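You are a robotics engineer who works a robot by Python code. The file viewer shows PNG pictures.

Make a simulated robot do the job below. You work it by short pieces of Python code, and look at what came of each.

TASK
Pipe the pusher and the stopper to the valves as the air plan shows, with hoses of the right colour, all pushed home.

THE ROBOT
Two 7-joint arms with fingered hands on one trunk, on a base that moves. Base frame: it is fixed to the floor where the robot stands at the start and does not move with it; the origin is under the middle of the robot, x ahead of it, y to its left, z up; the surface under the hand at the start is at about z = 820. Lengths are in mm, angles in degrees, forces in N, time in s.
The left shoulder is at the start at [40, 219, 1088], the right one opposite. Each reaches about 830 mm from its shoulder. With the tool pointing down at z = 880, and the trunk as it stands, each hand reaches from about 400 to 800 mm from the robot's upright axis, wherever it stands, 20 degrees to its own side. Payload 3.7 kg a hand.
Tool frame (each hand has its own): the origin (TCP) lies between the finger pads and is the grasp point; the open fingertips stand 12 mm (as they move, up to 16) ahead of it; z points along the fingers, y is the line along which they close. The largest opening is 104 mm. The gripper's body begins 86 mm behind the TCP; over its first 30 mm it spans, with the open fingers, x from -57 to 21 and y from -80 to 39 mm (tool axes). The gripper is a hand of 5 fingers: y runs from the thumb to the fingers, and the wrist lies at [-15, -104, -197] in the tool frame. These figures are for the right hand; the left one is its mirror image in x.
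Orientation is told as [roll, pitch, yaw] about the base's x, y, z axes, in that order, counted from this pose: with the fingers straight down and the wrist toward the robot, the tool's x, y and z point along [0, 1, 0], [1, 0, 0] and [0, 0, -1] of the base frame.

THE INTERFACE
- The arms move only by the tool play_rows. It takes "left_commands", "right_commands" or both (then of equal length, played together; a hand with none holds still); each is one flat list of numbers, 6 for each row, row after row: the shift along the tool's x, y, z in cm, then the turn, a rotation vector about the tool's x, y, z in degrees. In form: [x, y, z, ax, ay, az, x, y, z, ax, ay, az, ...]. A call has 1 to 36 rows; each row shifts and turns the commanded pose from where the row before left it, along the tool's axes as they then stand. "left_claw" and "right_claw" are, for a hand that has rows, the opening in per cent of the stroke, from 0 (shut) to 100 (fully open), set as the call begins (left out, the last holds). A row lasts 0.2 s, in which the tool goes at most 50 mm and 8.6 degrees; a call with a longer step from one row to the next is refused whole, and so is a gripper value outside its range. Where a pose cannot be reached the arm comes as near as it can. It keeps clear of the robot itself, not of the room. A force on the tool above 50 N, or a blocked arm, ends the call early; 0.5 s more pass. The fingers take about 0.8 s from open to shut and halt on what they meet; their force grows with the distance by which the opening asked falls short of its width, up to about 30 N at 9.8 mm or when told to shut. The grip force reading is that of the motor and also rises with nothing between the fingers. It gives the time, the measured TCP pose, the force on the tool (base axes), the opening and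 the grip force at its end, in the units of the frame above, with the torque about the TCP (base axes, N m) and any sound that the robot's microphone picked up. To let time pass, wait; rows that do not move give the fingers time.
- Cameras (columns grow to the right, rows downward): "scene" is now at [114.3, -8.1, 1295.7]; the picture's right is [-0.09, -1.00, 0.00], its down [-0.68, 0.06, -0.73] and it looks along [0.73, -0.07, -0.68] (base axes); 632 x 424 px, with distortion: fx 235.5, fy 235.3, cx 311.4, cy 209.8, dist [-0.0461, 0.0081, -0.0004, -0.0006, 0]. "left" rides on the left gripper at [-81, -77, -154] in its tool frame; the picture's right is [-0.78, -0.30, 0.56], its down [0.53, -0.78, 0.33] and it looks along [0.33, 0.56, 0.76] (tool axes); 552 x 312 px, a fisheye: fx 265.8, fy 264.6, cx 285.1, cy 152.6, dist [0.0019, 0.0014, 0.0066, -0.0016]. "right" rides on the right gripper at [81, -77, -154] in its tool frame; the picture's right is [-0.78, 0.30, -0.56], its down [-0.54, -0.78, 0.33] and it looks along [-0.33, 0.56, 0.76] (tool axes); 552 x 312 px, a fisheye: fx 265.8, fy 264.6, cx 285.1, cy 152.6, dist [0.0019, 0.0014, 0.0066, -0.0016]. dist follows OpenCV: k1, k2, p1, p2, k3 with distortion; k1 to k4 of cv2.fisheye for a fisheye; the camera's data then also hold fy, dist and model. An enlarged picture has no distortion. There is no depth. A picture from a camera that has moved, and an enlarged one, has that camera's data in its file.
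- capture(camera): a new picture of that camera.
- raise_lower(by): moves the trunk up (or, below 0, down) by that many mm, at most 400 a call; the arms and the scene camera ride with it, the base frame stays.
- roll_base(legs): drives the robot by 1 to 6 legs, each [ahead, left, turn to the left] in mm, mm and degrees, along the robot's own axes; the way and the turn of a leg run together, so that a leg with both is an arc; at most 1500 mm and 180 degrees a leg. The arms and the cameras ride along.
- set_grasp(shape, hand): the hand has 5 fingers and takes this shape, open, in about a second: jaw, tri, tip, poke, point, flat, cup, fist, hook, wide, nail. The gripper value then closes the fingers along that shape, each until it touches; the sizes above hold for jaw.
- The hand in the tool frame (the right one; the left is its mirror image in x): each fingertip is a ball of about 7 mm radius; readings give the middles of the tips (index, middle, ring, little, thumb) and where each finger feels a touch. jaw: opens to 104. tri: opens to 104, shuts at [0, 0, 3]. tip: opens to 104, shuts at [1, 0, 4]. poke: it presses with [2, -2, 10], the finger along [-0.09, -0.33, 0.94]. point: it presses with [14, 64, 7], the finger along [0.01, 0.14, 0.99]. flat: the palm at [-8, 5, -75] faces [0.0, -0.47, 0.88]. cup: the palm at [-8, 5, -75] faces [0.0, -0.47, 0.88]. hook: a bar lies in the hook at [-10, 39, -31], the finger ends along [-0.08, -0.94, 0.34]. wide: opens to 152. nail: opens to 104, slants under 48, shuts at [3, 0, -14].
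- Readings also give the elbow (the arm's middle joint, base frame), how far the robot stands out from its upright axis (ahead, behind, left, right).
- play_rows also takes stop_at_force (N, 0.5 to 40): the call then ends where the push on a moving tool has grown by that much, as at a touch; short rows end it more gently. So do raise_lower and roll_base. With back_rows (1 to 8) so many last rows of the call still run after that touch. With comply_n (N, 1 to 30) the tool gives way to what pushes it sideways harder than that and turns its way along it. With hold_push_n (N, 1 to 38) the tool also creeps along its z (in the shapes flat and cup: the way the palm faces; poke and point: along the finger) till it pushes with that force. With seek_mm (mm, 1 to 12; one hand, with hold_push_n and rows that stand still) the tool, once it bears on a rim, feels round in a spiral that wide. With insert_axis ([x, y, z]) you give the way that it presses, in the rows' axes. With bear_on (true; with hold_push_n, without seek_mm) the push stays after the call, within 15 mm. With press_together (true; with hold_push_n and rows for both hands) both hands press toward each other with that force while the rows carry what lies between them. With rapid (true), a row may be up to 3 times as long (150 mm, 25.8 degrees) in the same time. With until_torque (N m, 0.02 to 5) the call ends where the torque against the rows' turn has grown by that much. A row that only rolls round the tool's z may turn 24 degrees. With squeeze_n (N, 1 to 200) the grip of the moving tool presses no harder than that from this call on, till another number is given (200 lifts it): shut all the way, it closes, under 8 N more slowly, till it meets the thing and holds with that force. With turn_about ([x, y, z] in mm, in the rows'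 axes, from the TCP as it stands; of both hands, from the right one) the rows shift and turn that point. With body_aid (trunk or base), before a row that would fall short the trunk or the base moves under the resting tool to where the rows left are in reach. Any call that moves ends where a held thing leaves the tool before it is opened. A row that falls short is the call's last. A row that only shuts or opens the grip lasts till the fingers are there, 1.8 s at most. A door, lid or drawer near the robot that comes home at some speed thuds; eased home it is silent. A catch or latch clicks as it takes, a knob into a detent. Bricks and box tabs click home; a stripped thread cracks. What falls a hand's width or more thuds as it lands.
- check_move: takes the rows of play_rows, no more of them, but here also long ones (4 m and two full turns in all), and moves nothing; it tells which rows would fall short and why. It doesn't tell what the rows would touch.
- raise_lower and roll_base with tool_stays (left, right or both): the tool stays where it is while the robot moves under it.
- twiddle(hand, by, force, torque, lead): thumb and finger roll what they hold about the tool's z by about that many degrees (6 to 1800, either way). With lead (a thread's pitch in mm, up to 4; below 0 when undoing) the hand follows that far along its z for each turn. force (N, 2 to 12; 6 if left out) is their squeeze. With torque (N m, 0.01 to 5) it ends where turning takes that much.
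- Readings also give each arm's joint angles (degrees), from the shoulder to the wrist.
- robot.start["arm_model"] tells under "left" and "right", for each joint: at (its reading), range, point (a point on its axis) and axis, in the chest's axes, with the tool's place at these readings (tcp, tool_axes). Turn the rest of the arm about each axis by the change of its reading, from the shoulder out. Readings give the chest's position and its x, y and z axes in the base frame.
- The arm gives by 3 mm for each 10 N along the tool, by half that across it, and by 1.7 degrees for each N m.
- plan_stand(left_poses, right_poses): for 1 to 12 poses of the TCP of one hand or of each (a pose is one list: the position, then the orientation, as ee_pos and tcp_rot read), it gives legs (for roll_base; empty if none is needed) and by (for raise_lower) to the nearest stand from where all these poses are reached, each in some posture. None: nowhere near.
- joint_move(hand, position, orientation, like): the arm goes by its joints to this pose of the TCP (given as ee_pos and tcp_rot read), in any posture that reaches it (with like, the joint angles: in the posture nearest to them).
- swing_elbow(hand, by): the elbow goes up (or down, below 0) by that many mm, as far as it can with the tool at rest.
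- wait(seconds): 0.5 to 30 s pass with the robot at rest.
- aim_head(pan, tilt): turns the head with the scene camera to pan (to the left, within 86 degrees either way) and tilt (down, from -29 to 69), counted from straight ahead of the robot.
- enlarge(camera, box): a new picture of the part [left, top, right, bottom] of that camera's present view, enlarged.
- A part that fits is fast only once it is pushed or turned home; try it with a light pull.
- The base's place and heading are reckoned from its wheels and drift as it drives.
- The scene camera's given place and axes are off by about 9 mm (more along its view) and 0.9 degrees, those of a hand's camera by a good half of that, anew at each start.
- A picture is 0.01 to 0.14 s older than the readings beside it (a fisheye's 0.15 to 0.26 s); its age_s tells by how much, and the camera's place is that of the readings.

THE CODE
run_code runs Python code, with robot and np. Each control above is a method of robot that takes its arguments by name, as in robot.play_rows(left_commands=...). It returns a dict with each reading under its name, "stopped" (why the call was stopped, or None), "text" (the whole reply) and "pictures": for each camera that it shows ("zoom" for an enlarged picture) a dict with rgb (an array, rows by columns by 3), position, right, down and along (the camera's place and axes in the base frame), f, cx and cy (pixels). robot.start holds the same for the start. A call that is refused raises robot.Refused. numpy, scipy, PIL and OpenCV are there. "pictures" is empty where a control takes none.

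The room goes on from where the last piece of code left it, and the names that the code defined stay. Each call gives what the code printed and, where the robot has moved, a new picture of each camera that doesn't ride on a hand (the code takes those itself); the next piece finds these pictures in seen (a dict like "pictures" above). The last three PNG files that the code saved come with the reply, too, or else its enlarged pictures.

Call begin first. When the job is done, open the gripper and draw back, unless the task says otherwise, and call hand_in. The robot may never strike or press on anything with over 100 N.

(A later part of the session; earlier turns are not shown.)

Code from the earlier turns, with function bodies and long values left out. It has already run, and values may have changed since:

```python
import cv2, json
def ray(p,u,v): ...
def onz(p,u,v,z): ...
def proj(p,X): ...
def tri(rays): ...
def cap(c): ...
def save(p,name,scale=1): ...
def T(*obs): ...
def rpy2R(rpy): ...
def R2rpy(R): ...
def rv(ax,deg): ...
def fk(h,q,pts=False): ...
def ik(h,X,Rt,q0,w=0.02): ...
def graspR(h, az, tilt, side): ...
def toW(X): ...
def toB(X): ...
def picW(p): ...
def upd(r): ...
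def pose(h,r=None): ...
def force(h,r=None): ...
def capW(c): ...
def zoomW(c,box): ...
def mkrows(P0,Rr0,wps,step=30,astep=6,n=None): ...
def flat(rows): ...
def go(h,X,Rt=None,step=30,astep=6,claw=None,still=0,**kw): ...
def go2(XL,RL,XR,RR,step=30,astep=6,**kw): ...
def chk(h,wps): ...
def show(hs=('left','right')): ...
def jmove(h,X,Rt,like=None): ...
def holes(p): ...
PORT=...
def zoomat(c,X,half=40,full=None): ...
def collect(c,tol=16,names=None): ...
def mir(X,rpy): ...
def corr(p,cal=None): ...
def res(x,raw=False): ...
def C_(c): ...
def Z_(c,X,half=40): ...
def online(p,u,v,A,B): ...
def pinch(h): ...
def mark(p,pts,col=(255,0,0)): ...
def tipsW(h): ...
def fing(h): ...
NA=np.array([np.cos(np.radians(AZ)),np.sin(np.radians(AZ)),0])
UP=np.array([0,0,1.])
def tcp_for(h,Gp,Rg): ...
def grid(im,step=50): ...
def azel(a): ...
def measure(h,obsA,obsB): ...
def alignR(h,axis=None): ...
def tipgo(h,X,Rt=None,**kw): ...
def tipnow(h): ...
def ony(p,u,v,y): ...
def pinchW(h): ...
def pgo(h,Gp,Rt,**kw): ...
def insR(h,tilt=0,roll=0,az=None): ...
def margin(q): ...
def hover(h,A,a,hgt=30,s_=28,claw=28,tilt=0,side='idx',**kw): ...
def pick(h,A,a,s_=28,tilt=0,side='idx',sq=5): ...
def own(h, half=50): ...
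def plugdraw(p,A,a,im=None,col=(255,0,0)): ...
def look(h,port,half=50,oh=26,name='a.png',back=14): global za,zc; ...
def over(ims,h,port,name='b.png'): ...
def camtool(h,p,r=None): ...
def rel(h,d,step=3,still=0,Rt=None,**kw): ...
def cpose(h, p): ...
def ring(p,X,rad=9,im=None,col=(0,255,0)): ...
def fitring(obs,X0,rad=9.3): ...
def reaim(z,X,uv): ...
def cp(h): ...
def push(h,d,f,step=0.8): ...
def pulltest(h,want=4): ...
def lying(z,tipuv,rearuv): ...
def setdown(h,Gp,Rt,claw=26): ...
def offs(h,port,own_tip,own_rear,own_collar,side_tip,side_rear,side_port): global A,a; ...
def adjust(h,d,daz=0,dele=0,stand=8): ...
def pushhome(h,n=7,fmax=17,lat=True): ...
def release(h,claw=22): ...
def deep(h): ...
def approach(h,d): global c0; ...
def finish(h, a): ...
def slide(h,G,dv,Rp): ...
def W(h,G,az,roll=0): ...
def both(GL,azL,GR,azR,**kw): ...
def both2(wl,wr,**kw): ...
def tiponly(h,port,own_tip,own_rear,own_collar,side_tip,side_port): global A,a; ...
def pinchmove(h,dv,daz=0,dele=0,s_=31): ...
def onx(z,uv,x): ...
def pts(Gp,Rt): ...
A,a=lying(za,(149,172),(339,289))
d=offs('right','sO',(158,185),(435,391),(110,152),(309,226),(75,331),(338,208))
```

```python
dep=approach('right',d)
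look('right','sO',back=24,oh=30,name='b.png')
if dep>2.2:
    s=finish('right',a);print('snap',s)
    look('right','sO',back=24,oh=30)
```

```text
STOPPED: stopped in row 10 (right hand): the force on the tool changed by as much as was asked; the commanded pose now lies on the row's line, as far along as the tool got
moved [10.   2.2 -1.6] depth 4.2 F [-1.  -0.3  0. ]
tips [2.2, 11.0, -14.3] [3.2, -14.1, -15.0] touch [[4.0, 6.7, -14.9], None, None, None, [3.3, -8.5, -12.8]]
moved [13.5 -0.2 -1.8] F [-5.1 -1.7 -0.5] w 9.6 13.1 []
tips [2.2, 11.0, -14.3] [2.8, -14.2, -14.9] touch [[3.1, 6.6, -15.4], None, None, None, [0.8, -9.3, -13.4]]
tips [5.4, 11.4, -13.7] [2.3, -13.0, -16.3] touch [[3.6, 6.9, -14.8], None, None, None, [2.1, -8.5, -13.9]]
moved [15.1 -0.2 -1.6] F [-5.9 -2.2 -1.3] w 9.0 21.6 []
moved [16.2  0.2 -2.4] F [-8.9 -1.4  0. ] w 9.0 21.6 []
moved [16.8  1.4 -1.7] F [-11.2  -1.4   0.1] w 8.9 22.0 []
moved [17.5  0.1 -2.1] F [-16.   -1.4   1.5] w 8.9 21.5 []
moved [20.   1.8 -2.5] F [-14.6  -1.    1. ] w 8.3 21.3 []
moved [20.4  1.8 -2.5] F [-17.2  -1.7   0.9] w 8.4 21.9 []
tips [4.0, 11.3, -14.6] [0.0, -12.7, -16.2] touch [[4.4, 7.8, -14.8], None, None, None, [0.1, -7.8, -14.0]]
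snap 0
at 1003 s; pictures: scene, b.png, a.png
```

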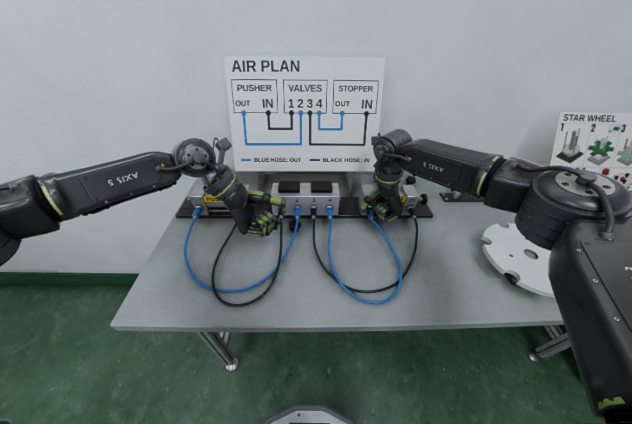

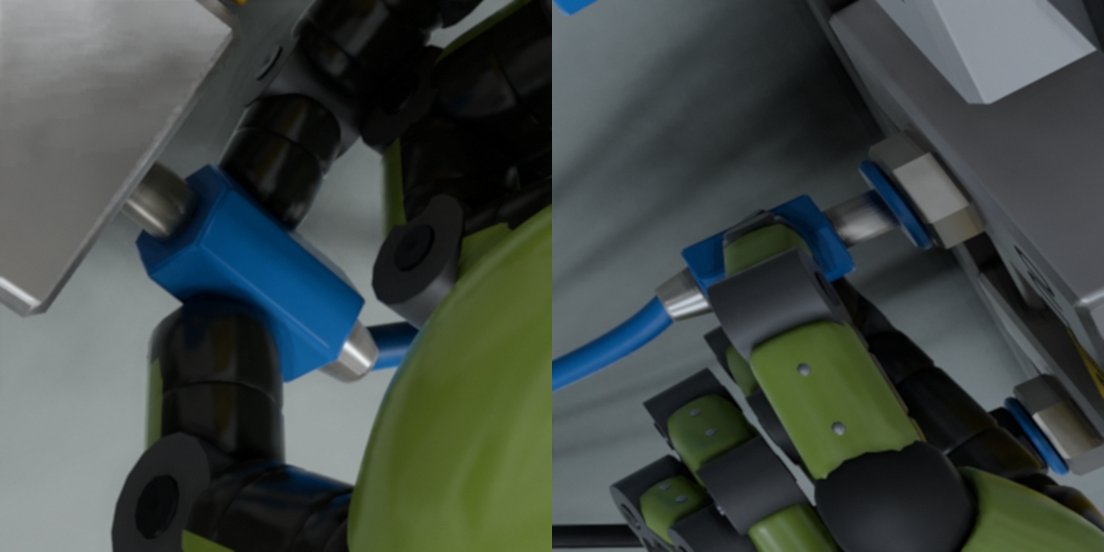

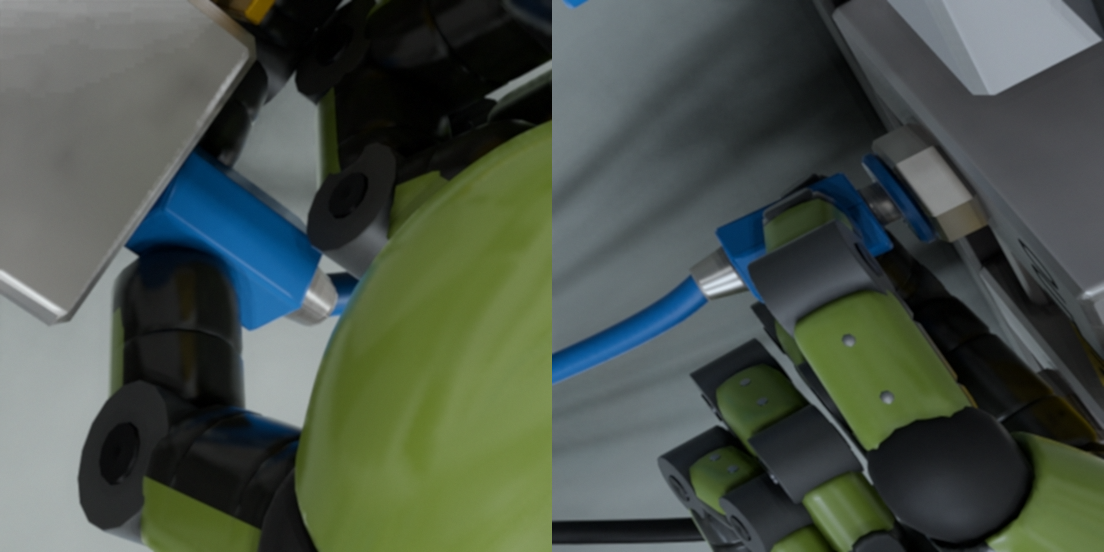

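```python
upd(robot.play_rows(right_commands=[0]*6*4,right_claw=0,squeeze_n=28));fing('right')
s=pushhome('right',n=4,fmax=25);print(s)
look('right','sO',back=24,oh=30);show()
```

```text
tips [2.8, 11.5, -13.6] [0.0, -12.7, -16.2] touch [[3.1, 7.1, -15.5], None, None, None, [0.2, -8.2, -14.3]]
moved [23.2  1.7 -1.4] F [-14.9   0.2   1.3] w 8.0 28.2 ['heard: snap']
moved [25.5 -0.  -1.8] F [-17.1  -0.4   0.1] w 8.0 28.3 []
tips [2.7, 11.3, -13.9] [0.5, -13.1, -15.7] touch [[3.5, 7.1, -13.7], None, None, None, [1.8, -9.2, -14.4]]
1
left [500.2  61.3 936.7] rpy [-0.8 71.9 89.3] F [ 0.2 -0.   0.1] w 22.8 gf 0.0 q [93.7, 44.5, -94.7, 94.6, -63.1, 61.7, -46.6]
right [ 597.8 -150.5  851.5] rpy [  0.   31.8 -85.2] F [-17.1  -0.4   0.1] w 8.0 gf 28.3 q [94.7, 22.9, -104.0, 60.7, -84.6, 84.3, -57.8]
at 1007 s; pictures: scene, a.png
```

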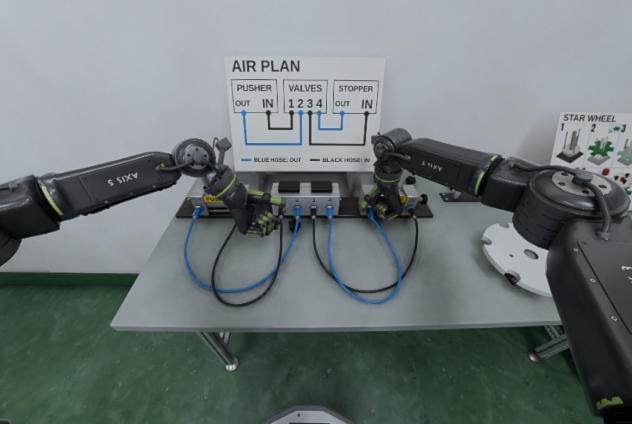

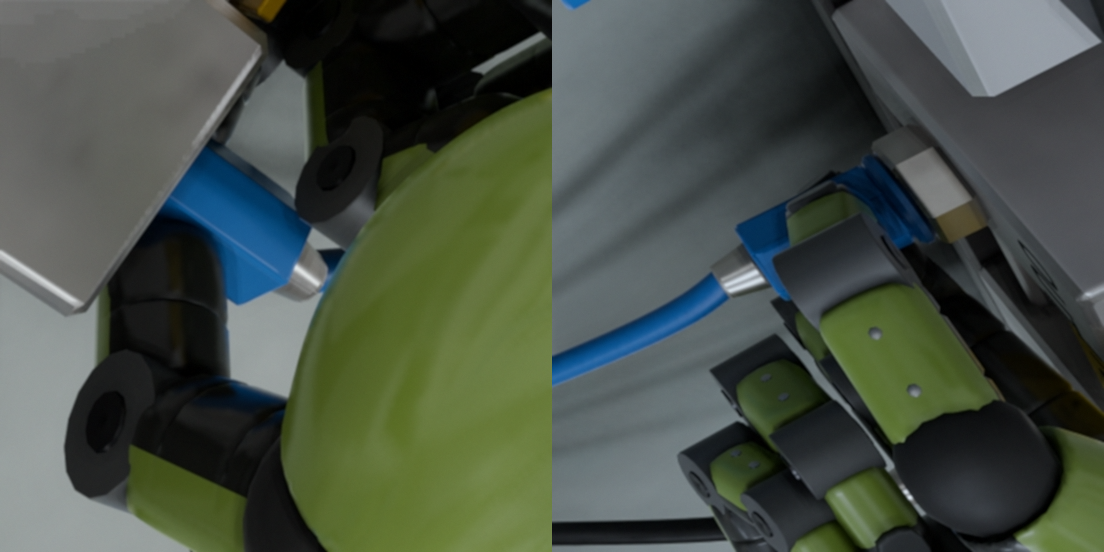

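```python
pulltest('right')
release('right',claw=24)
show()
look('right','sO',back=24,oh=30)
```

```text
pull [ 4.5  1.  -2.8] moved [21.5  2.   0. ]
tips [3.4, 10.3, -13.9] [3.6, -12.9, -15.1] touch [[4.4, 7.3, -15.0], None, None, None, [2.5, -9.9, -14.2]]
left [500.4  63.3 936.1] rpy [-0.5 71.9 89.5] F [1.1 0.1 0.3] w 22.8 gf 0.0 q [93.8, 44.7, -94.7, 95.0, -63.2, 61.6, -46.4]
right [ 550.1 -163.1  912.9] rpy [  0.2  31.8 -85.1] F [ 0.9  0.6 -0.1] w 25.6 gf 0.0 q [102.2, 32.6, -102.1, 78.9, -83.0, 89.8, -49.9]
at 1017 s; pictures: scene, a.png
```

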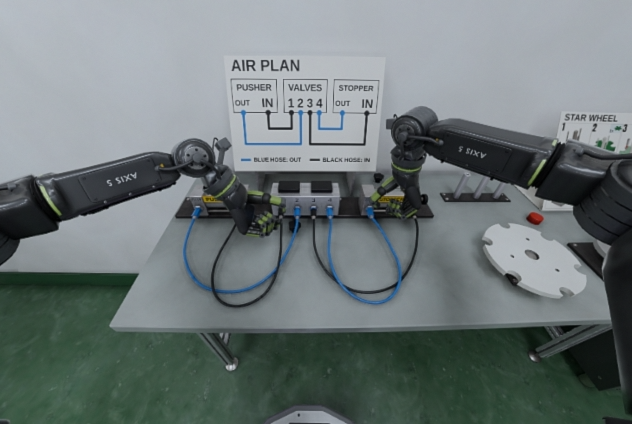

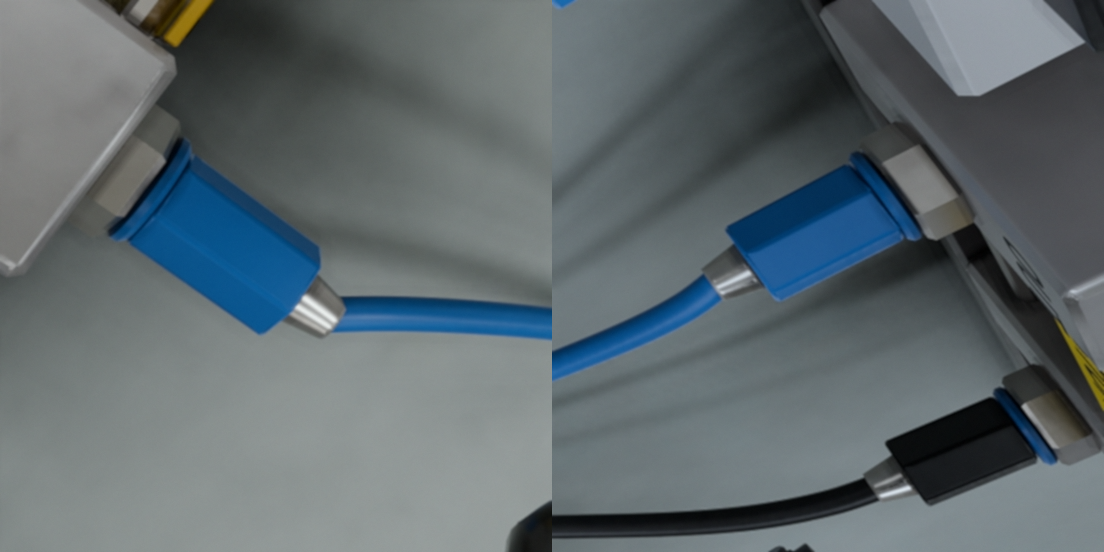

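```python
rel('right',UP*70-NA*20,step=20);rel('left',UP*70,step=20)
zp=Z_('left',PORT['v3']-NA*20,45);save(zp,'l.png')
XL,RL=np.array([470,360,1030.]),pose('left')[1];XR,RR=np.array([470,-400,1030.]),insR('right',0,60,0)
cl,cr=chk('left',[(XL,RL)]),chk('right',[(XR,RR)]);print(cl,cr)
if cl.startswith('every') and cr.startswith('every'):
    go2(XL,RL,XR,RR,step=25,astep=4)
upd(robot.play_rows(left_commands=[0]*6*5,right_commands=[0]*6*5,left_claw=100,right_claw=100));upd(robot.wait(seconds=1));show()
save(Z_('scene',np.array([560,20,880.]),150),'a.png')
ims=[Z_('scene',X,38)['rgb'] for X in (np.array([590,262,860.]),np.array([590,20,860.]),np.array([595,-220,860.]))]
save(np.vstack(ims),'b.png')
```

```text
every row is in reach
left fingertips at the last pose, as now bent (base frame): [[728.0, 562.0, 1016.0], [726.0, 590.0, 1048.0], [712.0, 601.0, 1053.0], [704.0, 610.0, 1056.0], [726.0, 552.0, 1053.0]] every row is in reach
right fingertips at the last pose, as now bent (base frame): [[481.0, -199.0, 1020.0], [466.0, -211.0, 1057.0], [449.0, -212.0, 1064.0], [437.0, -214.0, 1068.0], [488.0, -181.0, 1056.0]]
left [ 468.2  359.2 1030.6] rpy [-0.4 71.9 89.6] F [ 0.2 -0.1 -0. ] w 104.2 gf 0.1 q [103.6, 69.5, -89.6, 72.7, -54.0, 99.3, -79.3]
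right [ 469.5 -401.  1031.1] rpy [ -0.4  60.  -90.4] F [-0.1  0.1  0.1] w 103.0 gf 0.1 q [110.5, 67.0, -94.6, 67.6, -64.1, 104.9, -83.0]
at 1026 s; pictures: scene, l.png, a.png, b.png
```

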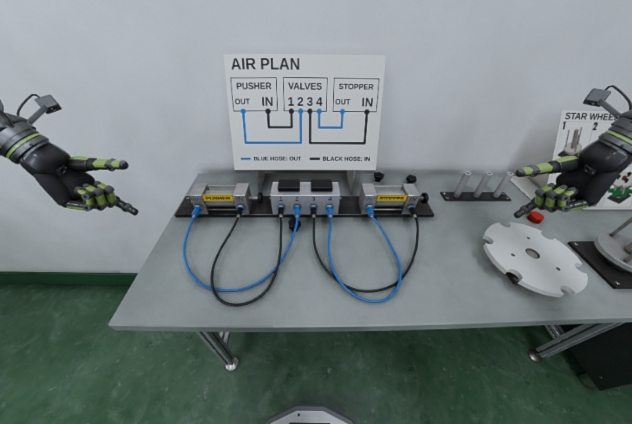

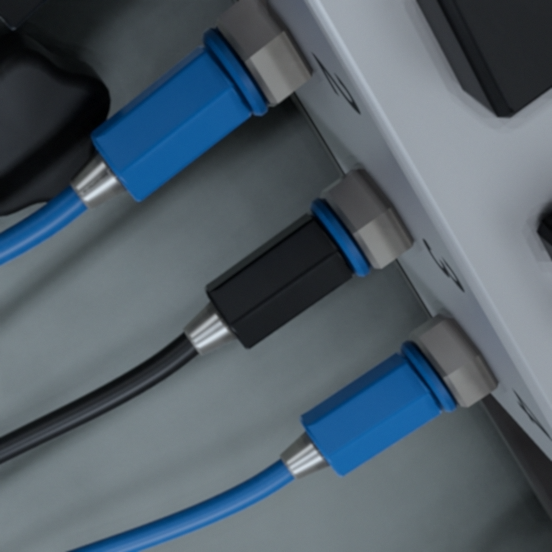

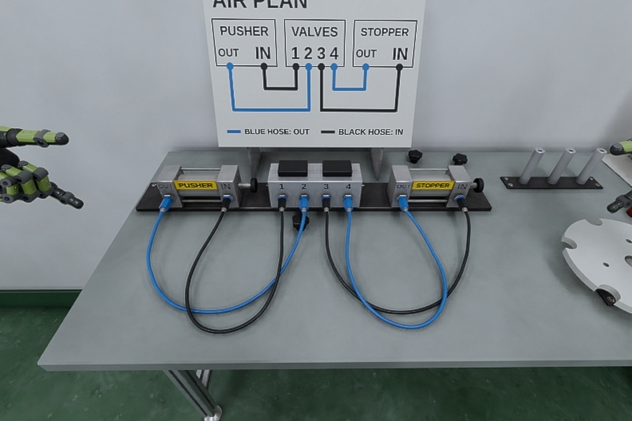

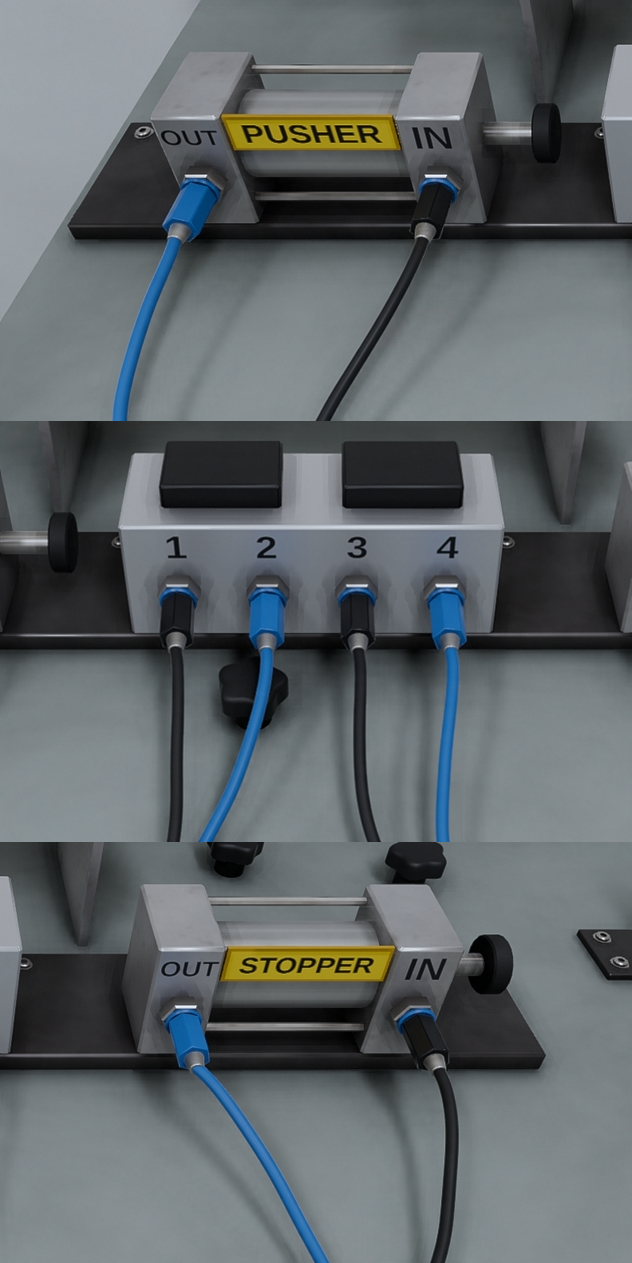

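```python
zk=Z_('scene',np.array([561,54,847.]),14);print(proj(zk,np.array([561,54,847.])));
im=np.ascontiguousarray(zk['rgb']).copy();u=proj(zk,np.array([561,54,847.]))[0];cv2.circle(im,(int(u[0]),int(u[1])),4,(255,0,0),1);save(im,'a.png')
zs_=[Z_('left',PORT[p]-NA*15,24) for p in ('pO','pI','v1')]
save(np.hstack([z['rgb'] for z in zs_ if z is not None]),'b.png')
import os;print([f for f in os.listdir('.') if f.endswith('.png')])
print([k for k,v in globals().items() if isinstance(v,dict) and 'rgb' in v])
```

```text
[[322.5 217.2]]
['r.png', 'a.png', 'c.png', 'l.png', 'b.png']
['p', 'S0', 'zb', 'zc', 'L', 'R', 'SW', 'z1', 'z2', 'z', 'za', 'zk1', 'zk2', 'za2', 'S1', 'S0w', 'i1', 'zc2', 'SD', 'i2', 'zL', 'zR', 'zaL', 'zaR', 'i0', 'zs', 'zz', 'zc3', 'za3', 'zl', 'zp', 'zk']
at 1026 s; pictures: a.png, b.png
```

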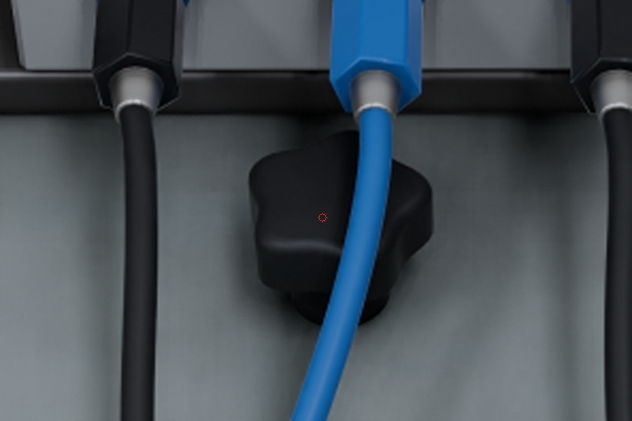

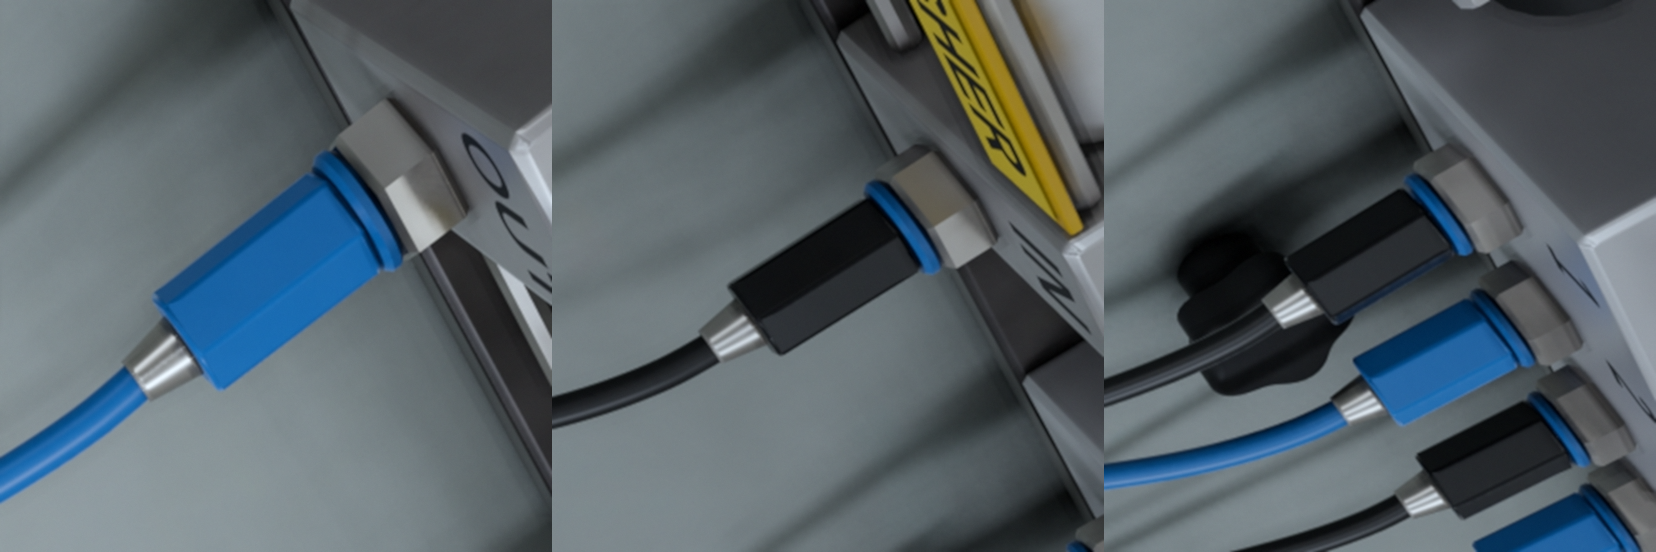

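```python
K=np.array([561,54,847.])
g=np.linspace(-35,35,280);YY,XX=np.meshgrid(-g,-g)
Pts=np.stack([K[0]+XX.ravel(),K[1]+YY.ravel(),np.full(XX.size,847.)],1)
tiles=[]
for k in ['p','S0','zb','L','R','SW','z','zk1','zk2','S1','S0w','i0','i1','i2','SD','zL','zR','zk']:
    v=globals()[k]
    try:
        u=proj(v,K)[0];H,Wd=v['rgb'].shape[:2]
        if not(0<u[0]<Wd and 0<u[1]<H): continue
        uv=proj(v,Pts).astype(np.float32)
        t=cv2.remap(np.ascontiguousarray(v['rgb']),uv[:,0].reshape(280,280),uv[:,1].reshape(280,280),cv2.INTER_CUBIC)
        t=(255*(t/255.)**0.55).astype(np.uint8);cv2.putText(t,k,(5,20),0,0.7,(255,0,0),2);tiles.append(t);print(k,v['position'],v['f'])
    except Exception as e: print(k,e)
while len(tiles)%4: tiles.append(np.zeros((280,280,3),np.uint8))
save(np.vstack([np.hstack(tiles[i:i+4]) for i in range(0,len(tiles),4)]),'a.png')
```

```text
p [  67.4   79.  1292.1] 235.5
S0 [ 114.3   -8.1 1295.7] 235.5
L [392.8 387.4 941.9] 265.8
R [ 365.5 -407.1 1027.6] 265.8
SW [ 114.7    1.2 1296.8] 235.5
z [ 117.9  308.3 1367.7] 2229.9
zk1 [ 116.5    9.2 1300. ] 2472.8
zk2 [ 347.1 -199.  1039.9] 1984.2
S1 [ 117.9  308.3 1367.7] 235.5
S0w [  63.4 -345.  1295.9] 235.5
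i0 [654.  192.7 975.3] 1405.7
i1 [631.1 212.7 976.5] 1405.7
SD [ 115.8    9.8 1304. ] 235.5
zk [ 116.1   10.6 1299.8] 3439.5
at 1026 s; pictures: a.png
```

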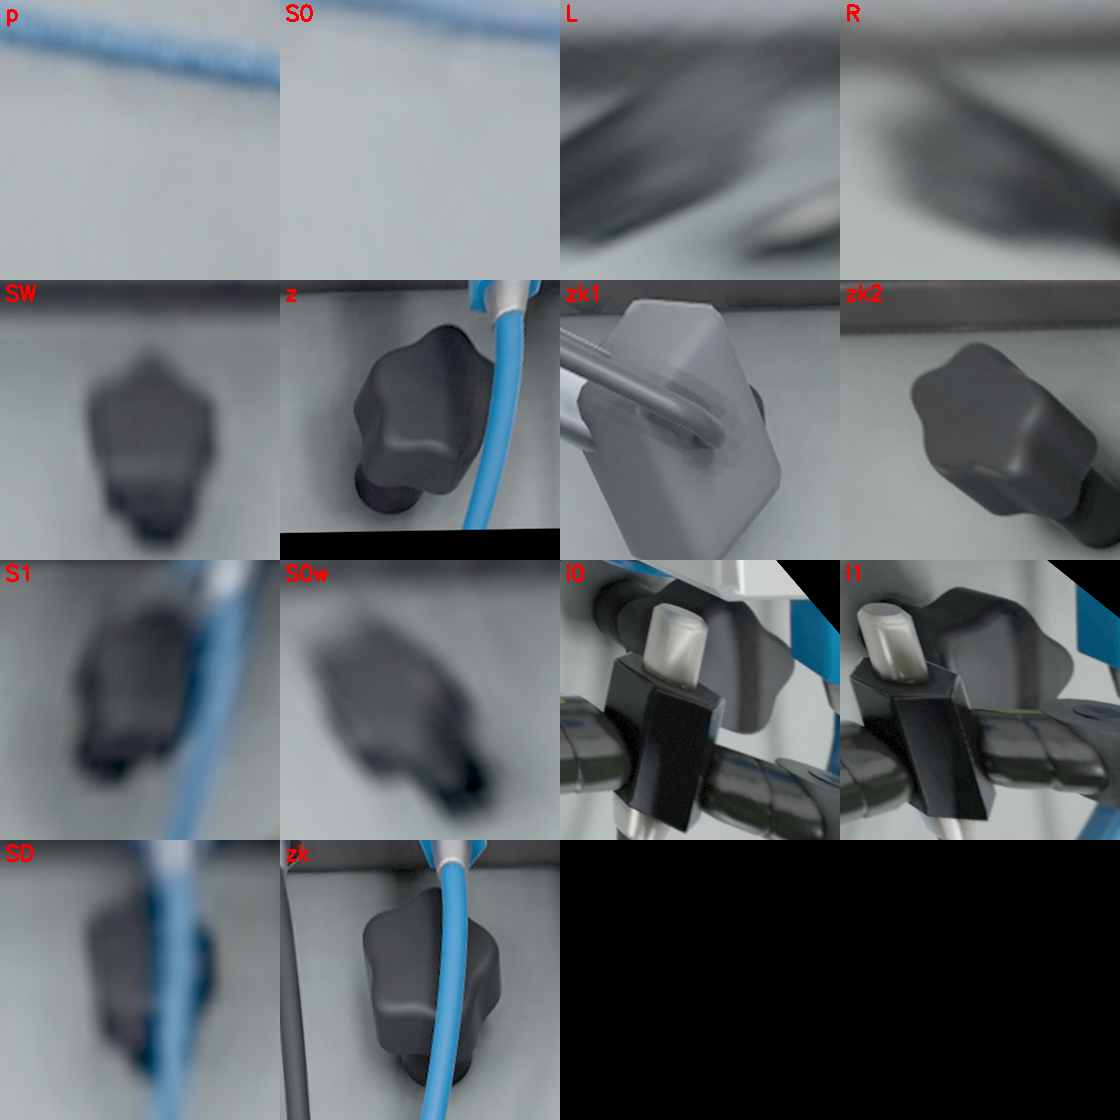

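Request:
hand_in()

```text
Handed in.
```

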